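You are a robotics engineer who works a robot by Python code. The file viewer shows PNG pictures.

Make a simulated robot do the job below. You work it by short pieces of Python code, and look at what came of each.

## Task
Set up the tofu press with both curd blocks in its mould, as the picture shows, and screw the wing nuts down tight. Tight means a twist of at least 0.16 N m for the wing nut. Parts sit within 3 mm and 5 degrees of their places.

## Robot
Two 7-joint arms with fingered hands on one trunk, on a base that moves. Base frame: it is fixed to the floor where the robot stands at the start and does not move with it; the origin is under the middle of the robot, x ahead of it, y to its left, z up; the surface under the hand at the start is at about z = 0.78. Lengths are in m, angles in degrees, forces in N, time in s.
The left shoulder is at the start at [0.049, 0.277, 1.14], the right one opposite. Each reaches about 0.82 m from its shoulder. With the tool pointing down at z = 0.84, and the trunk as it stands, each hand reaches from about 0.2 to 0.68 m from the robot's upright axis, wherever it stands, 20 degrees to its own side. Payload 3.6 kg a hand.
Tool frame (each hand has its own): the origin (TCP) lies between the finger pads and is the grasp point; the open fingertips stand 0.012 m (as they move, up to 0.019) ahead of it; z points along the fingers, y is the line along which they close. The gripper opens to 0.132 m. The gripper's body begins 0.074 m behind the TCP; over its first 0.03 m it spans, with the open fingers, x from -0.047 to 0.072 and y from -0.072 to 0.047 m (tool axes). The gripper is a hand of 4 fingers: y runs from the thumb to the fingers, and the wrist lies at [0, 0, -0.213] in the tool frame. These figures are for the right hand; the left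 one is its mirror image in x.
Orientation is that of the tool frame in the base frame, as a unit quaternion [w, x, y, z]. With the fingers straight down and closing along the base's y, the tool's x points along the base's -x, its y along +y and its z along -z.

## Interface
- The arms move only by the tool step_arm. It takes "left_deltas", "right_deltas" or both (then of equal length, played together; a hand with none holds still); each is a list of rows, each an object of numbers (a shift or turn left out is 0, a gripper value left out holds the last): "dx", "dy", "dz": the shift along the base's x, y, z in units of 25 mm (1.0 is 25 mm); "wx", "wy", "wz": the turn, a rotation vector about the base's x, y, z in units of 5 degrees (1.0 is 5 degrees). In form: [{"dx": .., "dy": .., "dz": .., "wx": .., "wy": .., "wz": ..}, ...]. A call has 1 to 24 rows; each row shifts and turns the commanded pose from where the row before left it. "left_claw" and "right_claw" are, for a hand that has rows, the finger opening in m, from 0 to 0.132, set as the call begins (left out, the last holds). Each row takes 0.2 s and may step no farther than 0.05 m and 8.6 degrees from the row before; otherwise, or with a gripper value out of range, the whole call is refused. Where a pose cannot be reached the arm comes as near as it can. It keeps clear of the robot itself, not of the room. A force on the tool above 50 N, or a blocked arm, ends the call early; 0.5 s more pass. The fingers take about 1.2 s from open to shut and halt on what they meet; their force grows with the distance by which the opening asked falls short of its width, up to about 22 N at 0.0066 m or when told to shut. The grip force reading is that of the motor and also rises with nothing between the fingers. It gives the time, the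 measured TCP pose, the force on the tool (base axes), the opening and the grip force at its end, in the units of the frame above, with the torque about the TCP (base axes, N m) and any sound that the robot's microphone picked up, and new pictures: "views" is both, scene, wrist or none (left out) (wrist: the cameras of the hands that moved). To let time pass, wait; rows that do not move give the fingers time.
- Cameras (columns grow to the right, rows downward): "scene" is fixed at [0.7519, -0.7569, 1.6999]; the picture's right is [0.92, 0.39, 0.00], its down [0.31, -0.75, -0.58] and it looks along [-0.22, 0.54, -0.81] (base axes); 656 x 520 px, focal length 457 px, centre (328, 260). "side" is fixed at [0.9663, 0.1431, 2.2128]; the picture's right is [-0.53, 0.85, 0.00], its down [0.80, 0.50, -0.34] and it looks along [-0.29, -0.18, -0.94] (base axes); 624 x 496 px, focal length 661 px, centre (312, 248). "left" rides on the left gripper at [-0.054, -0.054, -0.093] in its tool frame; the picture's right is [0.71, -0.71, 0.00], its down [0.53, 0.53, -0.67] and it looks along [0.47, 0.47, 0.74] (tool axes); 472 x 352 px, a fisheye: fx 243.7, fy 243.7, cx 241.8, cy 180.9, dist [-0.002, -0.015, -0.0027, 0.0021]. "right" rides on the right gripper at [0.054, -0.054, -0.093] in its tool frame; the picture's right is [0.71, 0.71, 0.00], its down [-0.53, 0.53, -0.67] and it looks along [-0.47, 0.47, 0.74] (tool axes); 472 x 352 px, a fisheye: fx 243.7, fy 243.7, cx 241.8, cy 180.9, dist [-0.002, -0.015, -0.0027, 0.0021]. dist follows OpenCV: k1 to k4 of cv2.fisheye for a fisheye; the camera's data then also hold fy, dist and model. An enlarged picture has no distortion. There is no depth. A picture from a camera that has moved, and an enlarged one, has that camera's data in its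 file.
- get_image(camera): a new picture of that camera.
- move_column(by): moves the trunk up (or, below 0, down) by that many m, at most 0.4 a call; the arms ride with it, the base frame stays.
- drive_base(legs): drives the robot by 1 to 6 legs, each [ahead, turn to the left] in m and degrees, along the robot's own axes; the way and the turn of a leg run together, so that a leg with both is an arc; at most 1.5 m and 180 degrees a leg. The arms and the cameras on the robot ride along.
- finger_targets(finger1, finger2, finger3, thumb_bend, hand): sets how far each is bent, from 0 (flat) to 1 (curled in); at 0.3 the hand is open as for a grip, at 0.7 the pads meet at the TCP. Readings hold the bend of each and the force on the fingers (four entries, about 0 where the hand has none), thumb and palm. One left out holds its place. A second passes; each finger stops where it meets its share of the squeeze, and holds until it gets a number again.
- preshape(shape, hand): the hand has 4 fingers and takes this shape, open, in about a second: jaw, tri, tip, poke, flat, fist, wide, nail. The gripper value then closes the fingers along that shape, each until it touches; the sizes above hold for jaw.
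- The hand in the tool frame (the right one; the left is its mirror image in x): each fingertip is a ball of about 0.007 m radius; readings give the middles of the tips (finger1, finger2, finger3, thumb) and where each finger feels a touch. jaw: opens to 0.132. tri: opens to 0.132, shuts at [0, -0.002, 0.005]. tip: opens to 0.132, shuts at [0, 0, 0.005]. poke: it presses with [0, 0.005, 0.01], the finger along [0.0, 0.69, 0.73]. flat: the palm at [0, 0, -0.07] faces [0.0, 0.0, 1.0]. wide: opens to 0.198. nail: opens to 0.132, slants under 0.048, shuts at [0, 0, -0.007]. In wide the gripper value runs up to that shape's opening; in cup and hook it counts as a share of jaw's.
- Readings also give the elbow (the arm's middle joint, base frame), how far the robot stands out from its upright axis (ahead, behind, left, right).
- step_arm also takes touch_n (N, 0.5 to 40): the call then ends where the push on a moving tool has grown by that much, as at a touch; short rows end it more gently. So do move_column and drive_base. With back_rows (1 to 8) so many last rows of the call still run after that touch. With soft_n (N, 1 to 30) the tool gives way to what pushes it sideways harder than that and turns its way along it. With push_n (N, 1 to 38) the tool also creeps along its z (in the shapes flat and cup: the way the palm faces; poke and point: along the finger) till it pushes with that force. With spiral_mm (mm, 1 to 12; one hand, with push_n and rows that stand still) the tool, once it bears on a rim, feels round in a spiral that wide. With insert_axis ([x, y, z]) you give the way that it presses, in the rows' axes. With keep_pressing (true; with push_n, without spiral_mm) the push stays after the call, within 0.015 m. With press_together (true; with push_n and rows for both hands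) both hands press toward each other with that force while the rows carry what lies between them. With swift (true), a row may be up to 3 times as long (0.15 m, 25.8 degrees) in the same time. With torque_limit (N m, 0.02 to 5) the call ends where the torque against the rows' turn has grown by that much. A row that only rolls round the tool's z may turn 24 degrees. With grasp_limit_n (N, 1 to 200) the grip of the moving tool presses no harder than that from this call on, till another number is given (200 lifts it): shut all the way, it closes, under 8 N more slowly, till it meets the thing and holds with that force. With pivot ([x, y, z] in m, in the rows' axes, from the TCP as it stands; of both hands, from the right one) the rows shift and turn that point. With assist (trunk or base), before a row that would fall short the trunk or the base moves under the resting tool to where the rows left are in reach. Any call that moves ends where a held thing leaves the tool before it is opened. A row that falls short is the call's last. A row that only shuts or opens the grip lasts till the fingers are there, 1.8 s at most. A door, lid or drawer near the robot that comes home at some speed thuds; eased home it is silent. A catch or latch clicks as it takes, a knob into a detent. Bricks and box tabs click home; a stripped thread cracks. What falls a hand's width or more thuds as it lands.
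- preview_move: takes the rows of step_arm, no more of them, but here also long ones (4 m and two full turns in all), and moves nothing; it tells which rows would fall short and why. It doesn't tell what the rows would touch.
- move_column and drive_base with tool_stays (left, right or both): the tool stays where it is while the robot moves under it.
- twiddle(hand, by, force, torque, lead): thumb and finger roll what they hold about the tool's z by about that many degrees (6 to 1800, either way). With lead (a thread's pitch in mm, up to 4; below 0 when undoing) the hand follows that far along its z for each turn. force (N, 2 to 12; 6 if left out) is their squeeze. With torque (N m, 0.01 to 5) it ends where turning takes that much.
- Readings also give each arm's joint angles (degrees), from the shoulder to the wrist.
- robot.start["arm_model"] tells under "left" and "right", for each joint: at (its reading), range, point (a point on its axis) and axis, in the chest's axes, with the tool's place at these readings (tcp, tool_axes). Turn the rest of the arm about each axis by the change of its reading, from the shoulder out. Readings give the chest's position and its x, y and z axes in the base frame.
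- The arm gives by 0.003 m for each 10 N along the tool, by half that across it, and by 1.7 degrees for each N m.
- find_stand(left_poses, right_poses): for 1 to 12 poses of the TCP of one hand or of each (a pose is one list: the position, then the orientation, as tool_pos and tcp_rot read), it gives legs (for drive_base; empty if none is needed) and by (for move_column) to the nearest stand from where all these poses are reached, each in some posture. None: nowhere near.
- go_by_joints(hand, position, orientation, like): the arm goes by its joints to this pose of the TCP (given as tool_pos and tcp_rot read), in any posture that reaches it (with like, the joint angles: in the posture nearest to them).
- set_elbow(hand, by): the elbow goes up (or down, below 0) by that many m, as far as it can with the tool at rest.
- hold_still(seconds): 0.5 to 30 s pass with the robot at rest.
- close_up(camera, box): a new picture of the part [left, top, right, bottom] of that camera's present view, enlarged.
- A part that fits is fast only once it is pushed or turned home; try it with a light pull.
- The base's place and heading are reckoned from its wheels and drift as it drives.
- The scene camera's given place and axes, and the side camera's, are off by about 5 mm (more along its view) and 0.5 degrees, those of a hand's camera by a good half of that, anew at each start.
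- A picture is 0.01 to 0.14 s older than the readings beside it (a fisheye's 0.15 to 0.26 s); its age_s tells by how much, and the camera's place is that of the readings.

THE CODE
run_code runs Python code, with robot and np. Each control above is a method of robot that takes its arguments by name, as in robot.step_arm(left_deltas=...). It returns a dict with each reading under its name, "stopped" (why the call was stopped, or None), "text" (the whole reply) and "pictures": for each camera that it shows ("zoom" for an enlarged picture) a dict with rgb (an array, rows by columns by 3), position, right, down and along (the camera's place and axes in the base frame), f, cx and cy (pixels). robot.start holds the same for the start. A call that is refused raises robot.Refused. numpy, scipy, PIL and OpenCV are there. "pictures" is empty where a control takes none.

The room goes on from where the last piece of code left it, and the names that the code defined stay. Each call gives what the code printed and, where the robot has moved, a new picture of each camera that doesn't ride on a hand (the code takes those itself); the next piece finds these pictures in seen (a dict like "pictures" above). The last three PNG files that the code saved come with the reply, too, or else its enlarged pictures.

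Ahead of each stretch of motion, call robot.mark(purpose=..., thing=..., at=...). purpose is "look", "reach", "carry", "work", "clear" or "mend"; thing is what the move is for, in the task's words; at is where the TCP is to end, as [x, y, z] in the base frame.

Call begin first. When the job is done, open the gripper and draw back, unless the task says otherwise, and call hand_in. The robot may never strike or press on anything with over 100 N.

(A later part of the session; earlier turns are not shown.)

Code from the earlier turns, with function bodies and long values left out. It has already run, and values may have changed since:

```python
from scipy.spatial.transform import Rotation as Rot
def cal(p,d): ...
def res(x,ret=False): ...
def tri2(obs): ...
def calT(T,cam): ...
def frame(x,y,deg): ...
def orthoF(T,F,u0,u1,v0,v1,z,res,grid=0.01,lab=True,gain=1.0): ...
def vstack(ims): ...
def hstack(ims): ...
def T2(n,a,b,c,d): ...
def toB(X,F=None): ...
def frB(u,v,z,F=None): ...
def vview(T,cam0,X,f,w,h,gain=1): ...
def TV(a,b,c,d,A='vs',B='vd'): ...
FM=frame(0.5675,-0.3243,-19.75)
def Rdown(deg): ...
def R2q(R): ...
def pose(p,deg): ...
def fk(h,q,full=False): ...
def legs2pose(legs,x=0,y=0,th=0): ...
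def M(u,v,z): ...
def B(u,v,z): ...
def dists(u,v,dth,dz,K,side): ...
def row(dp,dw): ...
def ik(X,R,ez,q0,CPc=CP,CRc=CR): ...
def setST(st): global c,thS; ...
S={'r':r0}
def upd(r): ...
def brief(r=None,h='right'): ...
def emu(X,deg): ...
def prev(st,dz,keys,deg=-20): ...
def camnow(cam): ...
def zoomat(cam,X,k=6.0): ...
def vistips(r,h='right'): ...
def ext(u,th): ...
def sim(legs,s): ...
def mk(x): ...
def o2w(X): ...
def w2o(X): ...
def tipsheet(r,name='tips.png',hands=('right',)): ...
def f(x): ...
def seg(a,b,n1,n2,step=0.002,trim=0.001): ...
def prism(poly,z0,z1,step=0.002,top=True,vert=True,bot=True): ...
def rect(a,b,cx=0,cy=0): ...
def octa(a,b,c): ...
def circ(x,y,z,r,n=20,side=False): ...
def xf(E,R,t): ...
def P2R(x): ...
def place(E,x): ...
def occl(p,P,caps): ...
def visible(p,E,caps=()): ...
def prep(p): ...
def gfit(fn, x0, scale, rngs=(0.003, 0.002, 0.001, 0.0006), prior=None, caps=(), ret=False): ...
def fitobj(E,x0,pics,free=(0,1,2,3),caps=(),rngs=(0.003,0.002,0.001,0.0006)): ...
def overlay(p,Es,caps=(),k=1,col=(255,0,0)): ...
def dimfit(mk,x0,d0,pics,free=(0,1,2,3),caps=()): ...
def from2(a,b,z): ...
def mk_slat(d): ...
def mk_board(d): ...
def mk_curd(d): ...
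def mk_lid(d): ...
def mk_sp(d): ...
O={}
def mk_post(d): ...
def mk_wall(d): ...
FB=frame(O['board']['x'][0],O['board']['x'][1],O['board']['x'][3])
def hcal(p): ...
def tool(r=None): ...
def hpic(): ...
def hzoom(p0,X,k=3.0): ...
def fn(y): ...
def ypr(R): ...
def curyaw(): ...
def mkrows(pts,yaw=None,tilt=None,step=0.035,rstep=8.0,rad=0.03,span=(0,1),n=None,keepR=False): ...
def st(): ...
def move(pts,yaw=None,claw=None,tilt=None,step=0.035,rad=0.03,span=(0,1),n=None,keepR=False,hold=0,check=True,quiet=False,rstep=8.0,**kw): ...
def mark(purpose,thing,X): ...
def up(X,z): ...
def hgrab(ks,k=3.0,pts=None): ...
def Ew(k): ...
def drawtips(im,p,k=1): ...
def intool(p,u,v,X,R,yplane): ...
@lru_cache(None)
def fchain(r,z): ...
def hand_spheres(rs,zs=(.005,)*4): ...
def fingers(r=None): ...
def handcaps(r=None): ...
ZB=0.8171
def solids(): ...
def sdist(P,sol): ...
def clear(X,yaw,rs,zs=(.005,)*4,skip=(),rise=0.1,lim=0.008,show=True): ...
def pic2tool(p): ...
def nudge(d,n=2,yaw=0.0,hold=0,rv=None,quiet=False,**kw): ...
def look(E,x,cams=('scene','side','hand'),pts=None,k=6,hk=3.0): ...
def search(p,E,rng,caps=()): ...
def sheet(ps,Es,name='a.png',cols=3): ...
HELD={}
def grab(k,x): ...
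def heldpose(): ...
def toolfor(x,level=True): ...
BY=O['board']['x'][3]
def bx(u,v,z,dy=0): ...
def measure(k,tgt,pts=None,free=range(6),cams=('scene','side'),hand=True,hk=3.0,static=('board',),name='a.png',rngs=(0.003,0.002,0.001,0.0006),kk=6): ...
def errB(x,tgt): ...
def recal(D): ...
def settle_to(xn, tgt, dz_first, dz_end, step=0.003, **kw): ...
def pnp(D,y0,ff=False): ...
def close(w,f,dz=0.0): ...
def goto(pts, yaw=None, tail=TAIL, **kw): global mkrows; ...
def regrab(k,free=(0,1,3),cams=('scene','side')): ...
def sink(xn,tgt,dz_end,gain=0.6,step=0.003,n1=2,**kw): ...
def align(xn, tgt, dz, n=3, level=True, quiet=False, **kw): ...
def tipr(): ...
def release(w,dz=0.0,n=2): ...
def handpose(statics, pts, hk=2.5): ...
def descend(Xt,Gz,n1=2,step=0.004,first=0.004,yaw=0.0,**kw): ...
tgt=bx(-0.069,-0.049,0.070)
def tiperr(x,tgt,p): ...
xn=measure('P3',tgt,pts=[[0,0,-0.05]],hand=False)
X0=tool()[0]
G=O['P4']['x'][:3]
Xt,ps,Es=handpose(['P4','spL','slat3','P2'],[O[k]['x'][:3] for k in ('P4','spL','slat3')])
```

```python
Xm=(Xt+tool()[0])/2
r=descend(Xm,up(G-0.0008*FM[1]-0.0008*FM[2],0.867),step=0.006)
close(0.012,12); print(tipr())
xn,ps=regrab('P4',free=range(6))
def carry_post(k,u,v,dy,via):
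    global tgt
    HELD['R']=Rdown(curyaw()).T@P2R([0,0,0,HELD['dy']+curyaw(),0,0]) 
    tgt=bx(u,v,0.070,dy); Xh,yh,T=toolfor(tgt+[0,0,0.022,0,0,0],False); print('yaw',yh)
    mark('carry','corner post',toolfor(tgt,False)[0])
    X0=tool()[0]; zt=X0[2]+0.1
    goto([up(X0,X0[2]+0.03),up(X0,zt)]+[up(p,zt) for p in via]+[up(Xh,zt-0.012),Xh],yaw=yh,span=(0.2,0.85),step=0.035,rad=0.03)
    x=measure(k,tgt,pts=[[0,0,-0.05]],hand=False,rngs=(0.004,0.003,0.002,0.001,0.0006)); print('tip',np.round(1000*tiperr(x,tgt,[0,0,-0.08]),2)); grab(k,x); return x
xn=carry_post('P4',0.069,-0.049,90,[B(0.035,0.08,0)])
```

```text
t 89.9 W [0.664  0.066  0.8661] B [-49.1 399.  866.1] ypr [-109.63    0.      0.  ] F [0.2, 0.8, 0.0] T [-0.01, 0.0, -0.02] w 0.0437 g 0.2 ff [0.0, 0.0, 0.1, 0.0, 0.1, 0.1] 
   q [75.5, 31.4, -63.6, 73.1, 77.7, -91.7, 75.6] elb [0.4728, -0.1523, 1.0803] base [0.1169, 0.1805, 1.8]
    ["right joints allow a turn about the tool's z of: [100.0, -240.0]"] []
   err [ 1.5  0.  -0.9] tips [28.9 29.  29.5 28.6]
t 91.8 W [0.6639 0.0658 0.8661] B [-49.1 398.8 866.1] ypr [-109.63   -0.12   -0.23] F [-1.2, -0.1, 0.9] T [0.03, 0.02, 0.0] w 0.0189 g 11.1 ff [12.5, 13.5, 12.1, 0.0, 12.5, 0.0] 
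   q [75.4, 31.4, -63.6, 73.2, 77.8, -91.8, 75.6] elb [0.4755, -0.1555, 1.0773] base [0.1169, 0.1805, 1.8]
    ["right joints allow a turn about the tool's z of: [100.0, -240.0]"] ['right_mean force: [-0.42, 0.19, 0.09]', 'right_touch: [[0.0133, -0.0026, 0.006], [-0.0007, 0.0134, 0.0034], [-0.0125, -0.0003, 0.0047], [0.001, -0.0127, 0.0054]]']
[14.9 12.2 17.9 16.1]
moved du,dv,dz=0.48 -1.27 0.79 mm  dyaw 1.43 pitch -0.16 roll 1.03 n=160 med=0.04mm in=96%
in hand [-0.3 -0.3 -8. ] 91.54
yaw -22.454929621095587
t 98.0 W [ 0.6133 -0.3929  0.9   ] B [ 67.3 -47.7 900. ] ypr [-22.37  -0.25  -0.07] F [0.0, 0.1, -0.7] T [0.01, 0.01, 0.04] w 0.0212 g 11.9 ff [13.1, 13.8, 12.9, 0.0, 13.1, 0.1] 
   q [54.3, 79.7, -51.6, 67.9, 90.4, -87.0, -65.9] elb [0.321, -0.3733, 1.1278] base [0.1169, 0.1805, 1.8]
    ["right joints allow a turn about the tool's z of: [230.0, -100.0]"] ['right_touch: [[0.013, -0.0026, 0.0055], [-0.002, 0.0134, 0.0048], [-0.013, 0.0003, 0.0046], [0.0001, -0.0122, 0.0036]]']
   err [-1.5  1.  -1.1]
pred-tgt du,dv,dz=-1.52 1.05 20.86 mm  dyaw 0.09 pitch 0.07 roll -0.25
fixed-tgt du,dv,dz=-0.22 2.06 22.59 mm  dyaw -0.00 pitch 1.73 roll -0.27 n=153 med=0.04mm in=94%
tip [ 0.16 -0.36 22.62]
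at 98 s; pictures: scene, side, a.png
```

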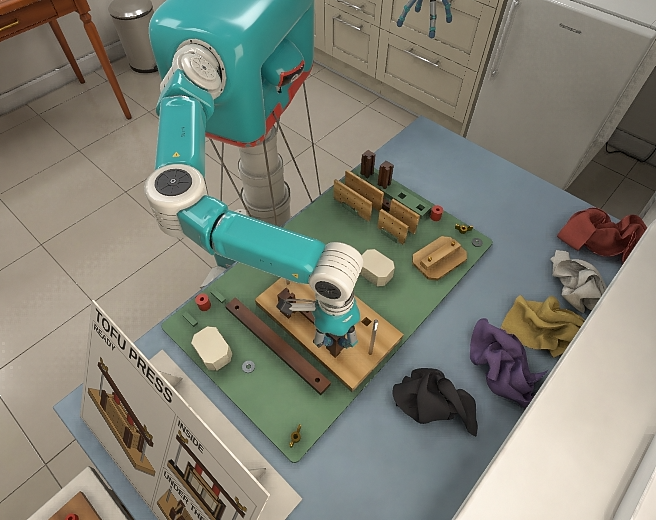

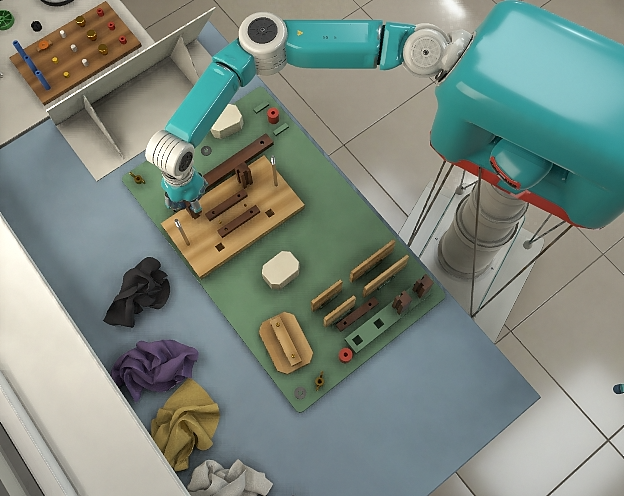

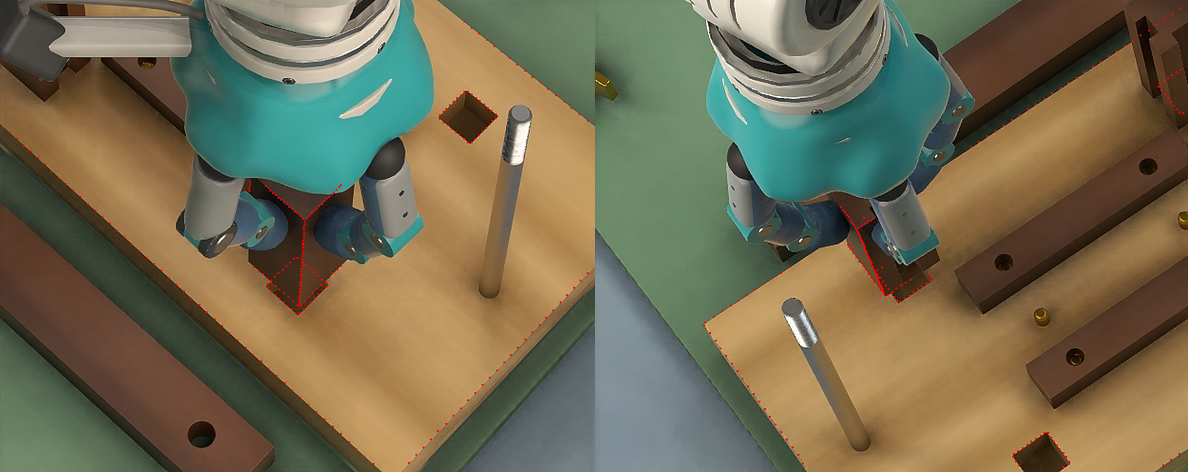

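```python
def post_align(k,xn):
    align(xn,tgt,0.0145,n=3)
    x=measure(k,tgt,pts=[[0,0,-0.05]],hand=False); e=tiperr(x,tgt,[0,0,-0.08]); print('tip',np.round(1000*e,2)); grab(k,x); return x,e
def post_sink(k,xn,e):
    x2=xn.copy(); x2[:2]=(tgt[:3]+e[0]*FB[1]+e[1]*FB[2])[:2]
    sink(x2,tgt,-0.004,gain=0.8,touch_n=6,step=0.0025)
    x=measure(k,tgt,pts=[[0,0,-0.05]],hand=False); print('tip',np.round(1000*tiperr(x,tgt,[0,0,-0.08]),2)); return x
xn,e=post_align('P4',xn)
if np.abs(e[:2]).max()<0.0008: xn=post_sink('P4',xn,e)
```

```text
t 99.3 W [ 0.6123 -0.3968  0.892 ] B [ 67.7 -51.7 892. ] ypr [-22.48   0.15   1.95] F [-0.5, 0.5, -1.0] T [-0.01, 0.02, 0.03] w 0.0205 g 12.0 ff [12.8, 13.7, 12.0, 0.0, 12.3, 0.1] 
   q [52.8, 79.5, -50.9, 66.5, 92.1, -85.8, -67.8] elb [0.319, -0.374, 1.1229] base [0.1169, 0.1805, 1.8]
    ["right joints allow a turn about the tool's z of: [240.0, -100.0]"] ['right_touch: [[0.0134, -0.0034, 0.0053], [-0.0021, 0.0129, 0.0037], [-0.0132, 0.0, 0.0041], [0.0002, -0.0124, 0.0052]]']
pred-tgt du,dv,dz=0.30 -2.29 14.60 mm  dyaw -0.11 pitch -0.30 roll 0.08
fixed-tgt du,dv,dz=-0.59 -1.52 14.14 mm  dyaw 0.06 pitch -0.61 roll -0.05 n=152 med=0.04mm in=99%
tip [-0.53 -0.67 14.14]
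t 101.8 W [ 0.6144 -0.3964  0.8774] B [ 69.5 -50.6 877.4] ypr [-22.48   0.04   1.98] F [0.6, 0.1, 5.1] T [-0.01, 0.01, -0.01] w 0.0202 g 12.0 ff [14.1, 13.9, 12.8, 0.0, 13.2, 0.0] 
   q [51.6, 78.4, -51.0, 65.9, 91.6, -84.1, -67.9] elb [0.3201, -0.3762, 1.1166] base [0.1169, 0.1805, 1.8]
    ["right joints allow a turn about the tool's z of: [240.0, -100.0]"] ['right_touch: [[0.0132, -0.0038, 0.0056], [-0.0012, 0.0128, 0.0043], [-0.013, 0.0002, 0.0044], [0.0006, -0.0124, 0.0052]]']
pred-tgt du,dv,dz=1.21 -0.40 -0.46 mm  dyaw 0.06 pitch -0.62 roll -0.16
fixed-tgt du,dv,dz=-0.16 -0.01 -0.03 mm  dyaw 0.16 pitch 0.01 roll -0.12 n=144 med=0.05mm in=97%
tip [ 0.01 -0.02 -0.03]
at 102 s; pictures: scene, side, a.png
```

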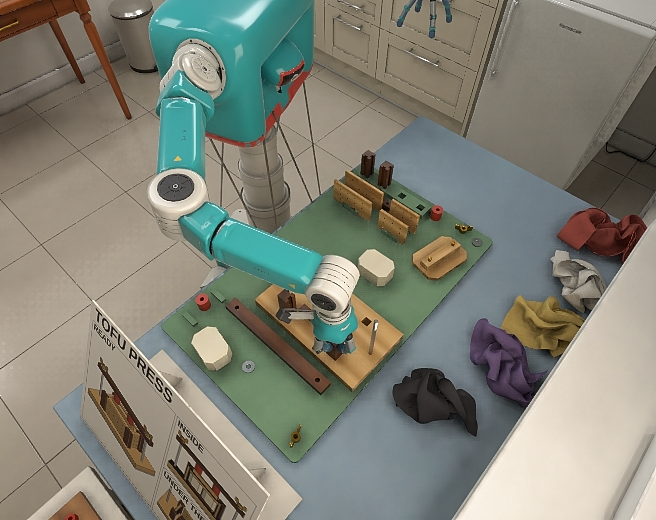

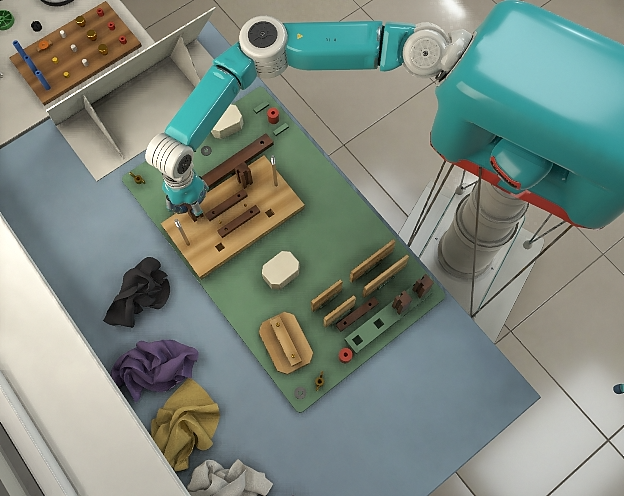

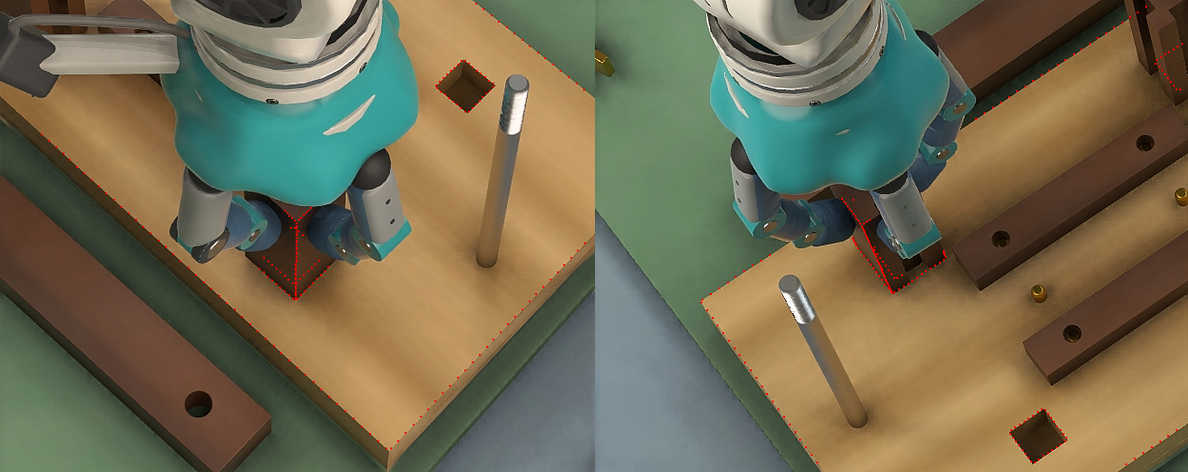

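```python
O['P4']['x']=xn.copy()
x=O['slat3']['x']; yg=x[3]-90
for du in (0,-0.004):
  for dv in (0,0.002):
    for r3 in (0.037,0.041,0.045):
        print(du,dv,r3,end=' '); clear(up(x[:3]+du*FM[1]+dv*FM[2],0.802),yg,[0.0725,0.066-du,r3,0.066+du],lim=0.006)
print('place'); clear(B(0,0,ZB+0.0125),BY-90,[0.0725,0.066,0.0725,0.066],lim=0.012)
clear(B(0,0,ZB+0.0125),BY-90,[0.0725,0.066,0.043,0.066],lim=0.012)
clear(B(0,0,ZB+0.0125),BY-90,[0.0725,0.066,0.048,0.066],lim=0.012)
```

```text
0 0 0.037 {'slat3': (5.6, 'f2.2'), 'W3': (-0.7, 'f3.1'), 'W4': (2.2, 'tip3'), 'rack': (-2.7, 'f1.2'), 'rail': (2.2, 'tip3')}
0 0 0.041 {'slat3': (5.6, 'f2.2'), 'W3': (-2.3, 'f3.1'), 'rack': (-2.7, 'f1.2'), 'rail': (2.6, 'f3.2')}
0 0 0.045 {'slat3': (5.6, 'f2.2'), 'W3': (-3.7, 'f3.1'), 'rack': (-2.7, 'f1.2'), 'rail': (2.3, 'f3.2')}
0 0.002 0.037 {'slat3': (5.5, 'f2.2'), 'W3': (1.3, 'f3.1'), 'W4': (0.2, 'tip3'), 'rack': (-1.0, 'f1.2'), 'rail': (1.6, 'tip3')}
0 0.002 0.041 {'slat3': (5.5, 'f2.2'), 'W3': (-0.3, 'f3.1'), 'W4': (4.2, 'tip3'), 'rack': (-1.0, 'f1.2'), 'rail': (3.2, 'tip3')}
0 0.002 0.045 {'slat3': (5.5, 'f2.2'), 'W3': (-1.7, 'f3.1'), 'rack': (-1.0, 'f1.2'), 'rail': (2.8, 'f3.2')}
-0.004 0 0.037 {'slat3': (4.9, 'f2.2'), 'W3': (-0.7, 'f3.1'), 'W4': (2.2, 'tip3'), 'rack': (-2.7, 'f1.2'), 'rail': (6.0, 'tip3')}
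-0.004 0 0.041 {'slat3': (4.9, 'f2.2'), 'W3': (-2.3, 'f3.1'), 'rack': (-2.7, 'f1.2'), 'rail': (5.5, 'f3.2')}
-0.004 0 0.045 {'slat3': (4.9, 'f2.2'), 'W3': (-3.7, 'f3.1'), 'rack': (-2.7, 'f1.2'), 'rail': (5.2, 'f3.2')}
-0.004 0.002 0.037 {'slat3': (4.8, 'f2.2'), 'W3': (1.3, 'f3.1'), 'W4': (0.2, 'tip3'), 'rack': (-1.0, 'f1.2'), 'rail': (5.5, 'f3.2')}
-0.004 0.002 0.041 {'slat3': (4.8, 'f2.2'), 'W3': (-0.3, 'f3.1'), 'W4': (4.2, 'tip3'), 'rack': (-1.0, 'f1.2')}
-0.004 0.002 0.045 {'slat3': (4.8, 'f2.2'), 'W3': (-1.7, 'f3.1'), 'rack': (-1.0, 'f1.2'), 'rail': (5.7, 'f3.2')}
place
{'board': (0.5, 'tip1')}
{'board': (0.5, 'tip1'), 'slatR': (1.9, 'tip3')}
{'board': (0.5, 'tip1'), 'slatR': (6.9, 'tip3')}
at 102 s; pictures: none, as the robot has not moved
```

```python
X0=tool()[0]; mark('clear','corner post',up(X0,0.92)); release(0.044,0.001)
assert max(S['r']['right_finger forces'])<0.3
G=O['slat3']['x'][:3]
mark('reach','slat (last one)',up(G,0.802))
move([up(X0,0.925),B(0.03,0.06,0.93),B(0.0,0.16,0.93)],yaw=-55,span=(0.3,1),step=0.035,rad=0.03,quiet=True)
goto([up(G,0.92),up(G,0.885)],yaw=yg,claw=0.132,step=0.035,rad=0.02,tail=[0.007,0.004,0.003,0.002])
r=upd(robot.finger_targets(finger1=0.0,finger3=0.0,hand='right')); print(r['right_fingertips'],r['right_bend'],r['right_finger forces'])
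```

```text
released: w 0.0372 tips [24.  20.1 24.8 24.9] ff [0.1, 0.1, 0.0, 0.1, 0.1, 0.0] None F [-0.4, -0.2, 0.0]
t 108.3 W [0.6121 0.0362 0.8864] B [-87.  352.7 886.4] ypr [-110.77   -0.26    0.38] F [0.5, 0.0, -0.2] T [0.0, 0.02, 0.02] w 0.1316 g 0.0 ff [0.0, 0.1, 0.0, 0.1, 0.0, 0.0] 
   q [71.4, 40.7, -60.3, 92.4, 78.5, -95.8, 85.3] elb [0.4597, -0.2111, 1.0822] base [0.1169, 0.1805, 1.8]
    ["right joints allow a turn about the tool's z of: [90.0, -250.0]"] []
   err [-0.4 -0.1  1.4]
[[0.0931, 0.0005, -0.0068], [0.0004, 0.0722, 0.0054], [-0.0904, 0.0005, -0.0047], [-0.0003, -0.0719, 0.0058]] [0.09, 0.3, 0.1, 0.3] [0.0, 0.0, 0.1, 0.1, 0.0, 0.1]
at 110 s; pictures: scene, side
```

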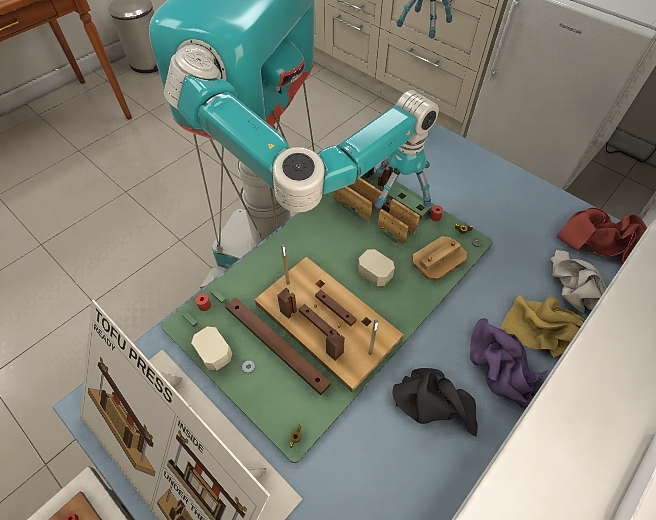

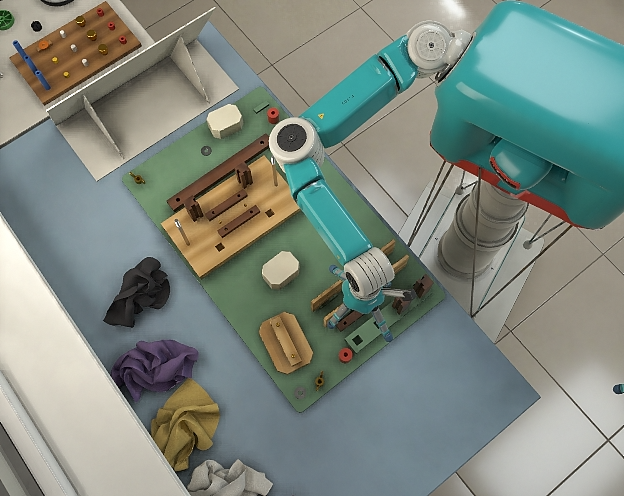

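```python
r=upd(robot.hold_still(seconds=0.8)); print(r['right_fingertips'],r['right_bend'],r['right_finger forces'])
```

```text
[[0.0961, -0.0001, -0.0103], [0.0004, 0.0722, 0.0054], [-0.0964, 0.0, -0.0109], [-0.0003, -0.0719, 0.0058]] [0.06, 0.3, 0.05, 0.3] [0.0, 0.0, 0.0, 0.0, 0.0, 0.0]
at 110 s; pictures: scene, side
```

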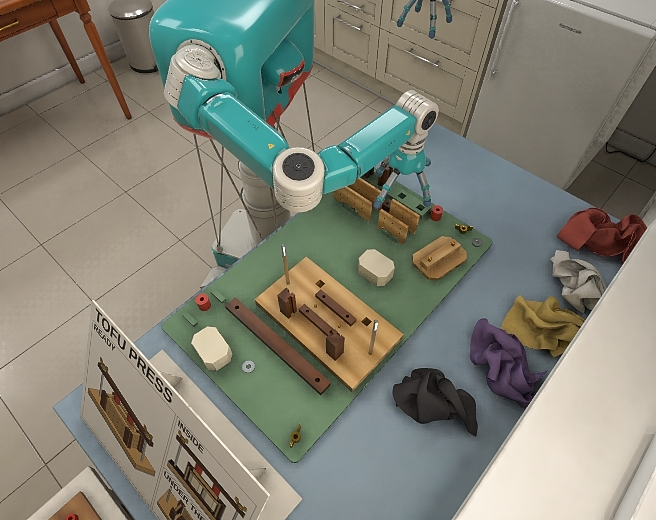

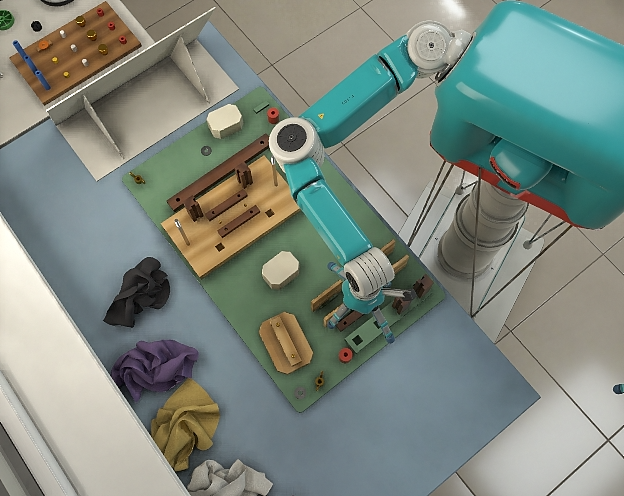

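```python
x=O['slat3']['x']; Rs=P2R(x)
for du,dyw in ((-0.019,2),(-0.019,-2),(-0.021,0),(-0.020,-1.5)):
    print(du,dyw,end=' '); clear(up(x[:3]+Rs@[du,0,0],0.802),yg+dyw,[0.096,0.0645-du,0.096,0.0645+du],zs=[-0.0105,0.0,-0.0105,0.005],lim=0.012)
print('place',end=' '); clear(B(-0.02,0,ZB+0.0125),BY-90-1.5,[0.096,0.086,0.096,0.046],zs=[-0.0105,0.0,-0.0105,0.005],lim=0.012)
Xt,ps,Es=handpose(['P2','slat3','W4','W3','spL'],[O[k]['x'][:3] for k in ('P2','slat3','W4','spL')])
print('true err',np.round((toB(Xt)-toB(G))*1000,1)); sheet(ps,[Es],cols=2)
```

```text
-0.019 2 {'slat3': (3.1, 'f2.2'), 'P2': (11.8, 'cam'), 'W1': (7.9, 'f3.1'), 'W2': (8.4, 'f4.1'), 'W3': (-0.7, 'f3.1'), 'W4': (10.1, 'f2.1'), 'rail': (5.2, 'f4.2')}
-0.019 -2 {'slat3': (3.1, 'f2.2'), 'P2': (11.8, 'cam'), 'W1': (3.2, 'f3.1'), 'W3': (4.0, 'f3.1'), 'W4': (5.0, 'f2.2'), 'rail': (3.4, 'f2.2')}
-0.021 0 {'slat3': (2.0, 'f2.2'), 'P2': (11.8, 'cam'), 'W1': (3.5, 'f3.1'), 'W2': (10.4, 'f4.2'), 'W3': (3.6, 'f3.1'), 'W4': (7.8, 'f2.2'), 'rail': (5.4, 'f2.2')}
-0.02 -1.5 {'slat3': (2.7, 'f2.2'), 'P2': (11.8, 'cam'), 'W1': (2.8, 'f3.1'), 'W2': (11.9, 'f4.2'), 'W3': (4.4, 'f3.1'), 'W4': (5.7, 'f2.2'), 'rail': (3.8, 'f2.2')}
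place {'board': (0.5, 'tip4'), 'slatR': (9.1, 'f2.2')}
hand-cam shift [0.82 1.02 0.29] [-0.35  0.04 -0.03] n=1485 med=0.10mm in=86%
true err [ 0.2  1.2 85.6]
at 110 s; pictures: a.png
```

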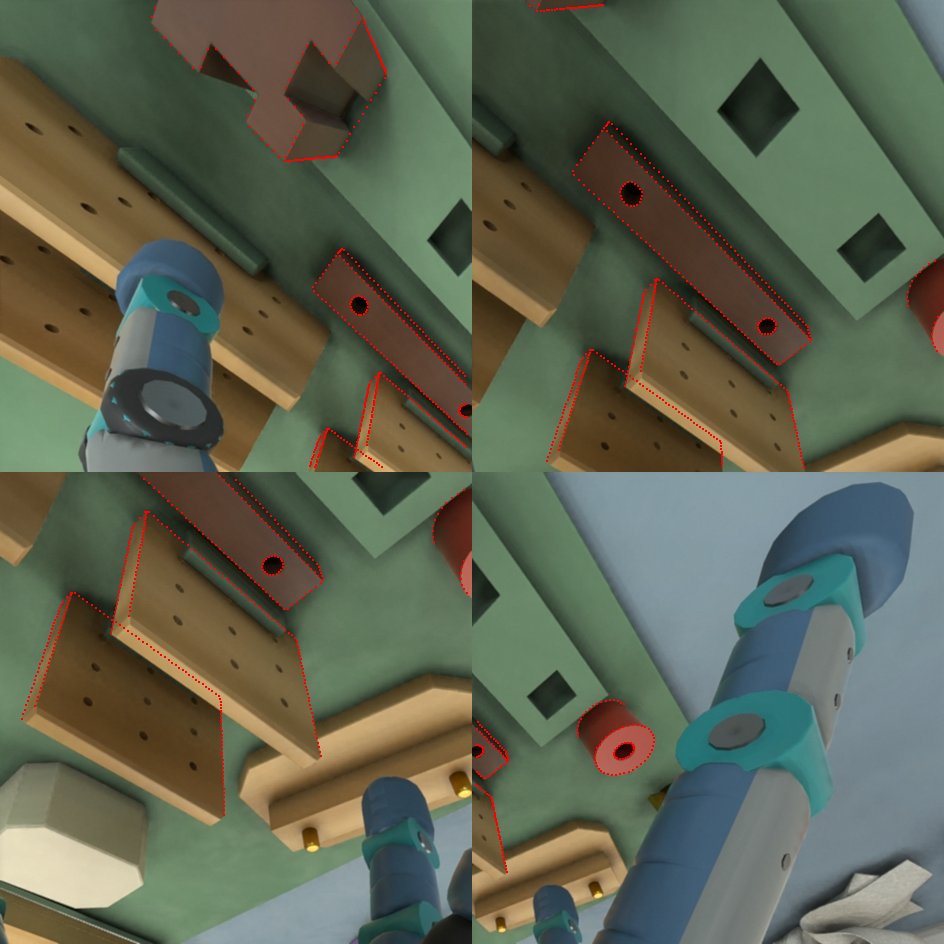

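```python
r=upd(robot.finger_targets(finger2=0.14,thumb_bend=0.46,hand='right'))
G3=x[:3]+Rs@[-0.020,0.0005,0]; y3=yg-1.5; T3=Rot.from_rotvec(np.radians(1.2)*Rs[:,1]).as_matrix()
off=(Xt-tool()[0])*0.5
goto([up(G3-off,0.848)],yaw=y3,tilt=T3,step=0.007,tail=[0.005,0.005,0.004,0.003,0.002],touch_n=3)
print(S['r']['right_fingertips'],S['r']['right_bend'])
Xt,ps,Es=handpose(['P2','slat3','W4','W3'],[O[k]['x'][:3] for k in ('slat3',)]+[M(-0.1,0.29,0.85),M(-0.135,0.355,0.80)])
print('true err',np.round((toB(Xt)-toB(G3))*1000,1))
p1=zoomat('scene',M(-0.1,0.285,0.85)); p2=zoomat('side',M(-0.1,0.3,0.85)); sheet(ps+[p1,p2],[Es],cols=3)
```

```text
t 114.5 W [0.5937 0.0425 0.8479] B [-106.4  352.   847.9] ypr [-112.68    0.44   -1.08] F [0.6, -0.2, -0.4] T [-0.03, 0.03, 0.01] w 0.0937 g 0.1 ff [0.1, 0.1, 0.0, 0.0, 0.0, 0.0] 
   q [67.4, 40.2, -62.5, 94.8, 76.6, -91.9, 89.2] elb [0.4521, -0.2141, 1.0583] base [0.1169, 0.1805, 1.8]
    ["right joints allow a turn about the tool's z of: [90.0, -260.0]"] []
   err [ 0.4 -0.6 -0.1]
[[0.0978, -0.0002, -0.012], [-0.0003, 0.0893, -0.0042], [-0.0981, 0.0, -0.0114], [0.0004, -0.0441, 0.0041]] [0.0, 0.14, 0.0, 0.41]
hand-cam shift [0.56 0.73 1.55] [-0.28  0.09  0.05] n=924 med=0.08mm in=90%
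true err [ 0.4 -0.4 48.2]
at 114 s; pictures: scene, side, a.png
```

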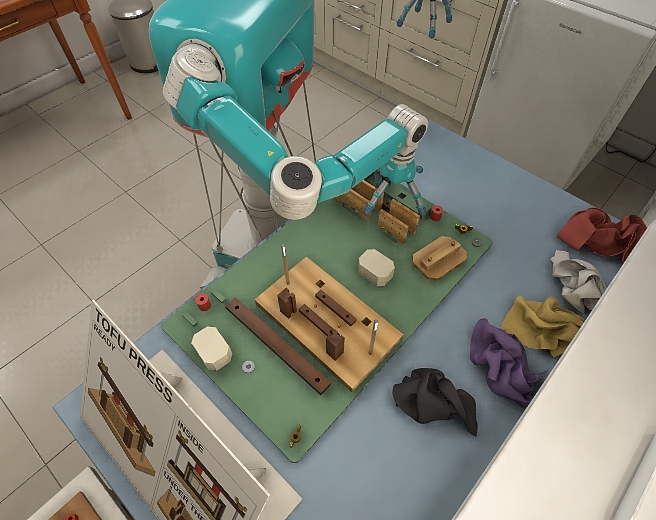

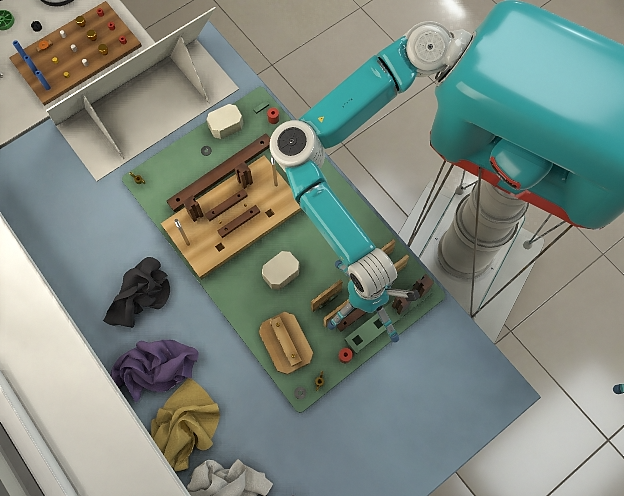

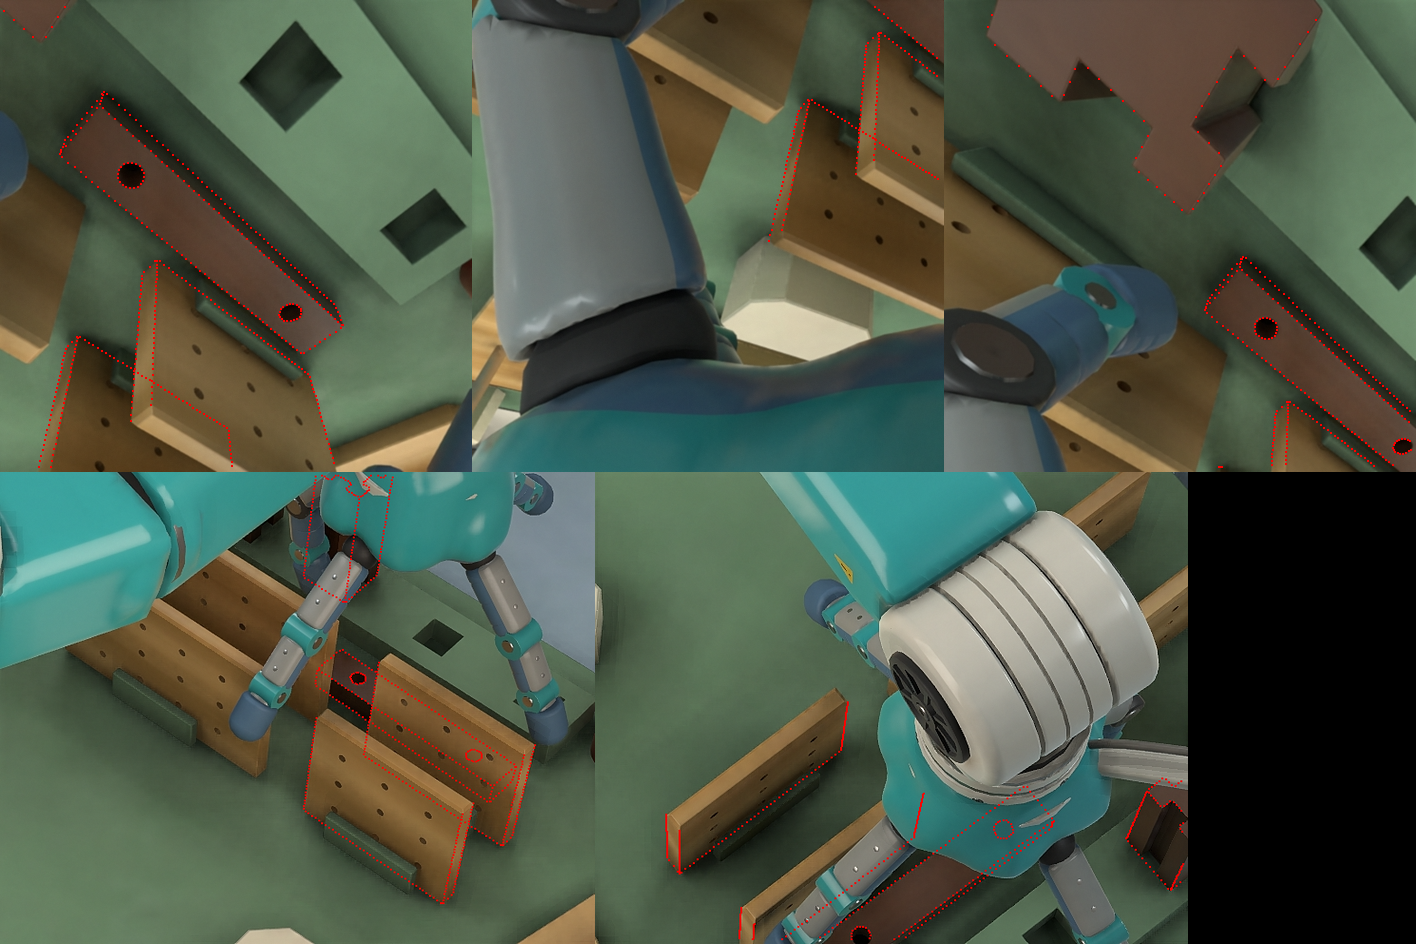

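```python
r=nudge([0,0,-0.047],n=10,hold=1,touch_n=2.5); print(np.round((toB(tool()[0])-toB(G3))*1000,1), r['right_fingertips'])
p1=zoomat('scene',M(-0.1,0.285,0.85)); p2=zoomat('side',M(-0.1,0.3,0.85)); sheet([p1,p2],[Es],cols=3)
```

```text
t 116.8 W [0.5934 0.0432 0.8024] B [-107.   352.6  802.4] ypr [-112.68    0.54   -1.02] F [-0.3, 0.1, -0.4] T [-0.02, 0.0, 0.0] w 0.0929 g 0.1 ff [0.0, 0.0, 0.1, 0.1, 0.0, 0.1] 
   q [63.8, 38.1, -64.9, 91.6, 72.4, -87.8, 87.5] elb [0.4469, -0.2091, 1.0328] base [0.1169, 0.1805, 1.8]
    ["right joints allow a turn about the tool's z of: [100.0, -260.0]"] []
[-0.4 -0.7  1.2] [[0.0978, -0.0002, -0.012], [-0.0003, 0.0893, -0.0042], [-0.0981, 0.0, -0.0114], [0.0, -0.0408, 0.0039]]
at 117 s; pictures: scene, side, a.png
```

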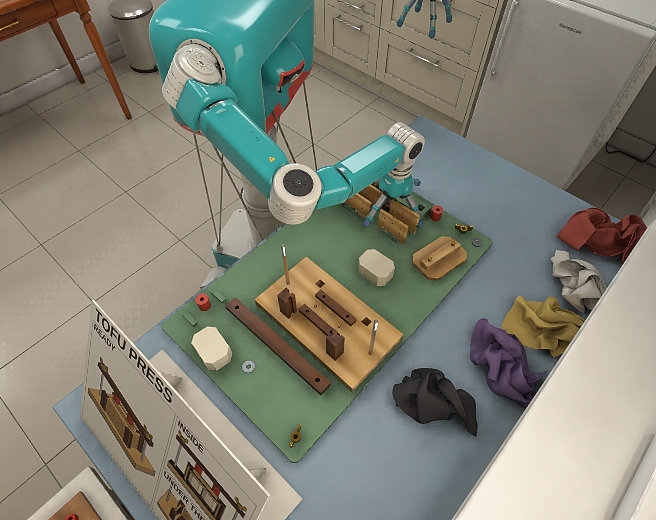

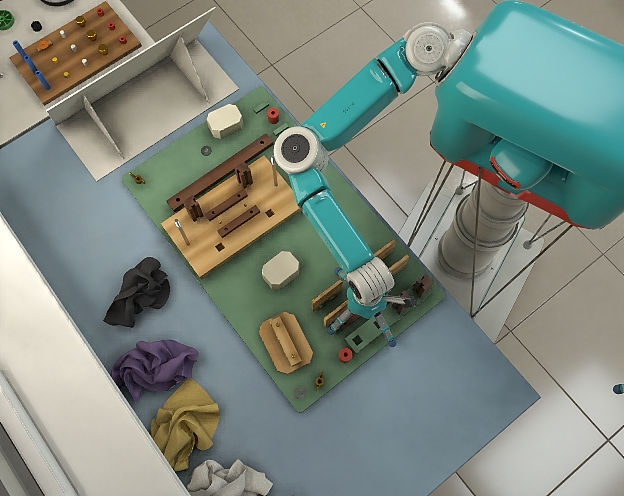

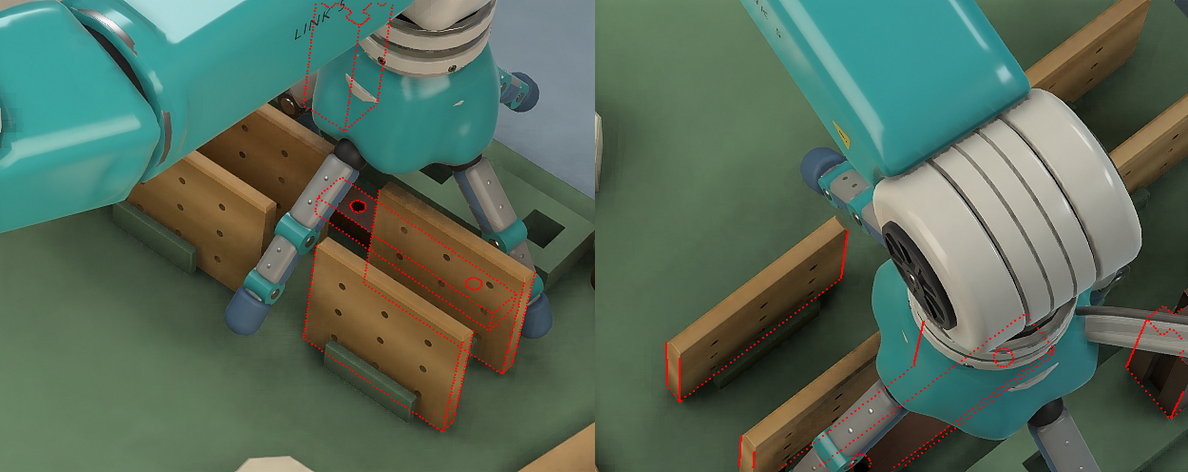

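```python
r=nudge([0,0,-0.0025],n=2,hold=1,touch_n=2.5)
r=upd(robot.finger_targets(finger2=0.45,thumb_bend=0.6,hand='right')); st(); print(r['right_fingertips'],r['right_bend'])
```

```text
t 117.6 W [0.5939 0.0435 0.7997] B [-106.6  353.   799.7] ypr [-112.68    0.54   -1.02] F [0.0, -0.7, 0.6] T [0.01, -0.02, -0.02] w 0.0929 g 0.0 ff [0.1, 0.0, 0.1, 0.0, 0.0, 0.0] 
   q [63.6, 37.8, -65.0, 91.3, 72.1, -87.6, 87.4] elb [0.4481, -0.2107, 1.034] base [0.1169, 0.1805, 1.8]
    ["right joints allow a turn about the tool's z of: [100.0, -260.0]"] []
t 118.9 W [0.5939 0.043  0.8004] B [-106.4  352.6  800.4] ypr [-112.68    0.48   -1.34] F [-1.3, 0.7, 3.0] T [0.01, 0.08, 0.01] w 0.0889 g 7.3 ff [0.1, 6.2, 0.0, 0.0, 8.7, 0.1] 
   q [63.7, 37.8, -64.9, 91.3, 72.4, -87.7, 87.3] elb [0.4481, -0.2107, 1.034] base [0.1169, 0.1805, 1.8]
    [] ['right_mean force: [-0.66, 0.32, 1.35]', 'right_touch: [-, [0.0002, 0.0806, -0.0023], -, [-0.0007, -0.0269, 0.0063]]']
[[0.0978, -0.0002, -0.012], [0.0, 0.0866, -0.0016], [-0.0981, 0.0, -0.0114], [0.0006, -0.0287, 0.0041]] [0.0, 0.17, 0.0, 0.56]
at 119 s; pictures: scene, side
```

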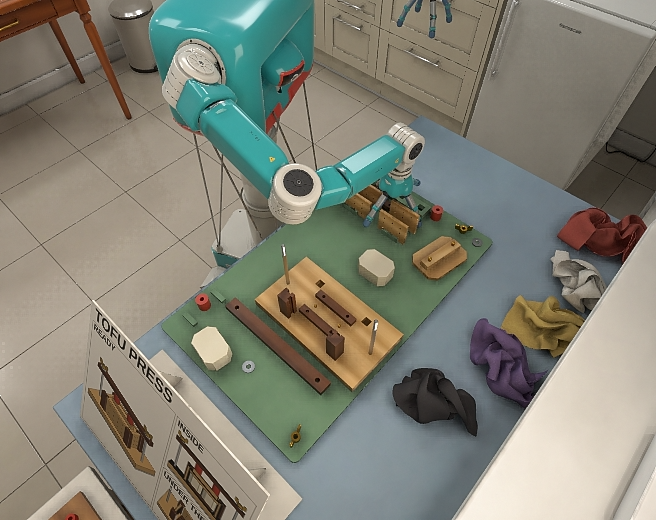

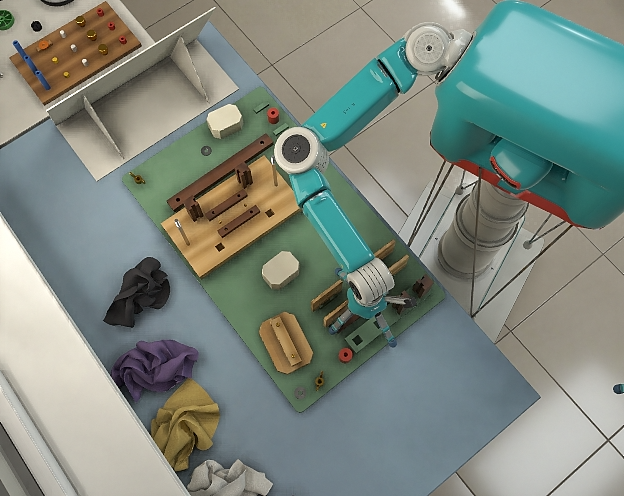

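```python
X,R=tool()
x0=O['slat3']['x'].copy(); x0[:3]+=Rs@[0.0065,0,0]
Xt,ps,Es=handpose(['P2','W4','W3','spL'],[x0[:3]+Rs@[-0.04,0,0],x0[:3]+Rs@[0.04,0,0],M(-0.15,0.39,0.85)])
xn,info=fitobj(O['slat3']['E'],x0,ps,free=range(6)); print(errB(xn,O['slat3']['x']),info)
h0,hp=hgrab(None,6,[x0[:3]+Rs@[0.055,0,0]])
sheet(ps+[hcal(hp[0])],[place(O['slat3']['E'],xn)],cols=2)
```

```text
hand-cam shift [ 0.36 -0.28  0.77] [-0.34  0.1  -0.09] n=253 med=0.06mm in=80%
du,dv,dz=6.34 0.42 1.66 mm  dyaw -0.54 pitch 0.12 roll 0.44 n=401 med=0.04mm in=98%
at 119 s; pictures: a.png
```

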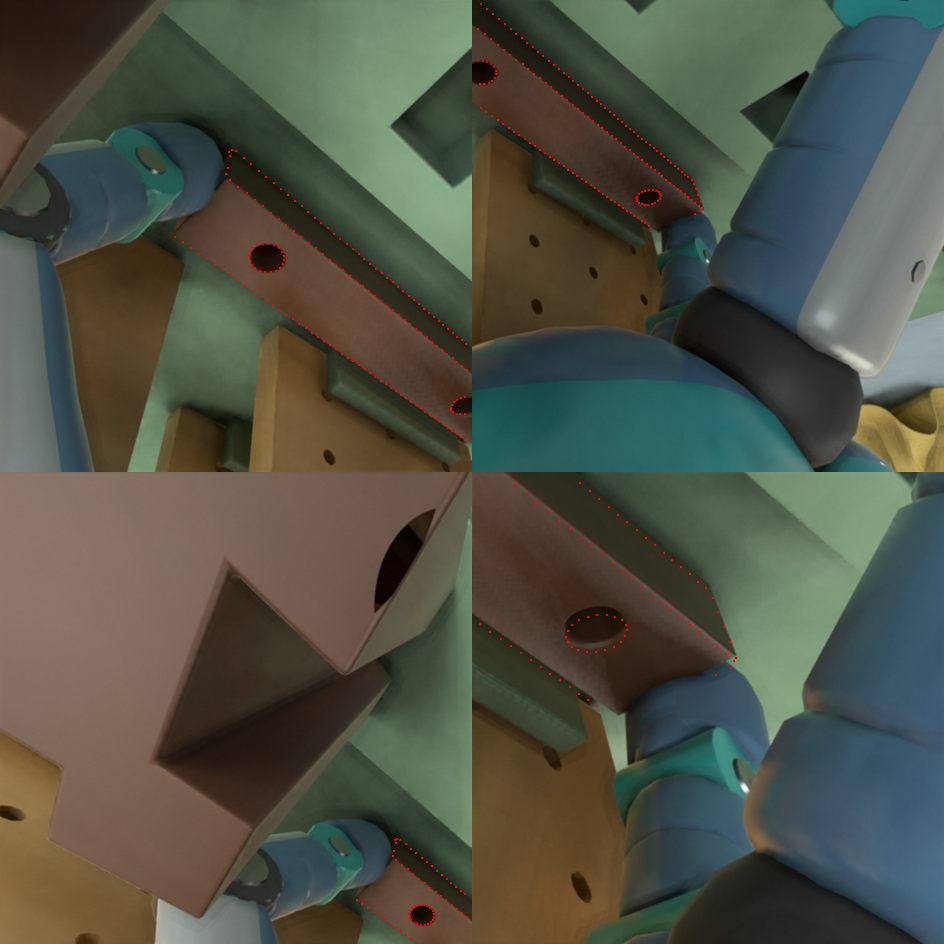

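```python
r=upd(robot.finger_targets(thumb_bend=0.45,hand='right')); print(r['right_fingertips'],r['right_bend'],r['right_finger forces'])
r=upd(robot.finger_targets(finger2=0.4,hand='right')); st(); print(r['right_fingertips'],r['right_bend'])
```

```text
[[0.0978, -0.0002, -0.012], [0.0, 0.0866, -0.0016], [-0.0981, 0.0, -0.0114], [0.0, -0.0529, 0.005]] [0.0, 0.17, 0.0, 0.37] [0.0, 0.3, 0.1, 0.0, 2.3, 0.0]
t 121.3 W [0.5936 0.0431 0.7985] B [-106.7  352.6  798.5] ypr [-112.59    0.41   -0.83] F [1.8, -0.3, 2.7] T [-0.04, -0.16, -0.01] w 0.1039 g 0.5 ff [0.0, 1.7, 0.1, 0.0, 0.0, 0.0] 
   q [63.6, 37.8, -65.0, 91.2, 72.0, -87.5, 87.3] elb [0.444, -0.2057, 1.0335] base [0.1169, 0.1805, 1.8]
    [] ['right_mean force: [0.34, -0.26, 0.59]', 'right_touch: [-, [-0.0002, 0.0738, 0.009], -, -]']
[[0.0978, -0.0002, -0.012], [-0.0003, 0.0738, 0.004], [-0.0981, 0.0, -0.0114], [0.0002, -0.0648, 0.0032]] [0.0, 0.29, 0.0, 0.35]
at 122 s; pictures: scene, side
```

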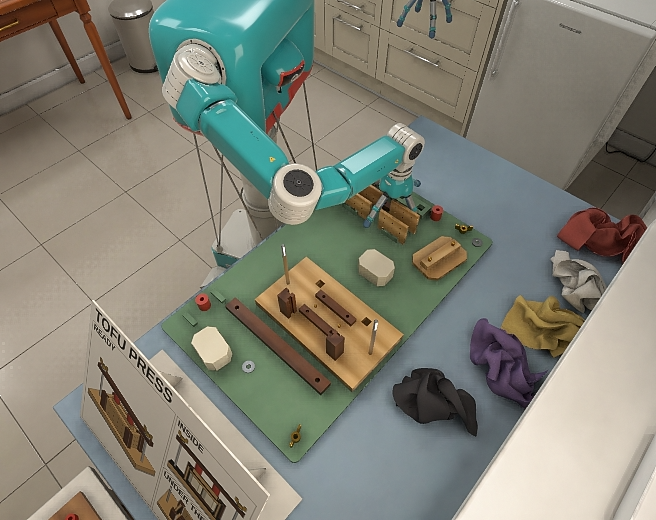

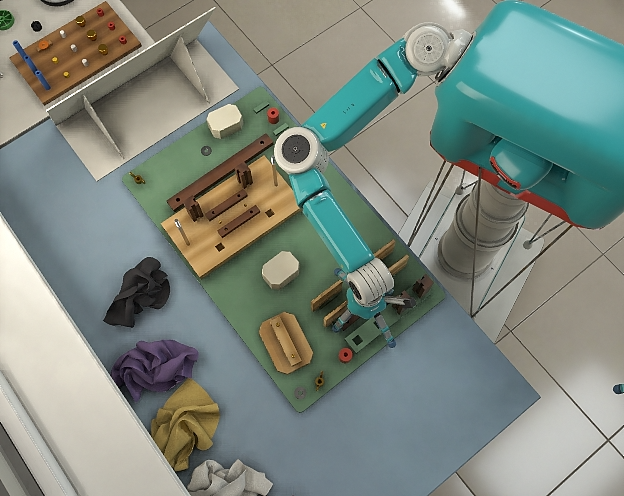

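```python
nudge([0,0,0.0032]+0.0008*Rs[:,0],n=2,rv=-np.radians(1.0)*Rs[:,1],quiet=True)
r=upd(robot.preshape(shape='tip',hand='right')); st(); print(r['right_fingertips'],r['right_bend'])
x0=O['slat3']['x'].copy(); x0[:3]+=Rs@[-0.006,0,0]
Xt,ps,Es=handpose(['P2','W4','W3','spL'],[x0[:3]+Rs@[-0.04,0,0],x0[:3]+Rs@[0.04,0,0],M(-0.15,0.39,0.85)])
xn,info=fitobj(O['slat3']['E'],x0,ps,free=(0,1,3),rngs=(0.005,0.003,0.002,0.001,0.0006)); print(errB(xn,O['slat3']['x']),info, 'hand-slat',np.round(1000*Rs.T@(Xt-xn[:3]),1))
sheet(ps[:2],[place(O['slat3']['E'],xn)],cols=2)
```

```text
t 123.4 W [0.5955 0.044  0.8033] B [-105.3  354.1  803.3] ypr [-112.74    0.38   -0.16] F [-0.3, 1.1, 0.1] T [-0.03, 0.03, 0.02] w 0.1315 g 0.2 ff [0.0, 0.0, 0.0, 0.0, 0.0, 0.0] 
   q [63.9, 38.0, -65.1, 92.1, 71.5, -87.9, 88.1] elb [0.4464, -0.2092, 1.0339] base [0.1169, 0.1805, 1.8]
[[0.0967, 0.0002, -0.0095], [-0.0003, 0.0719, 0.0048], [-0.0961, 0.001, -0.0103], [-0.0001, -0.0729, 0.0056]] [0.05, 0.3, 0.05, 0.3]
hand-cam shift [-0.58 -1.27 -1.65] [-0.27  0.08  0.28] n=244 med=0.06mm in=89%
du,dv,dz=-9.90 -0.26 0.00 mm  dyaw 2.53 pitch 0.00 roll 0.00 n=387 med=0.10mm in=90% hand-slat [-8.9  0.1  0.4]
at 123 s; pictures: scene, side, a.png
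```

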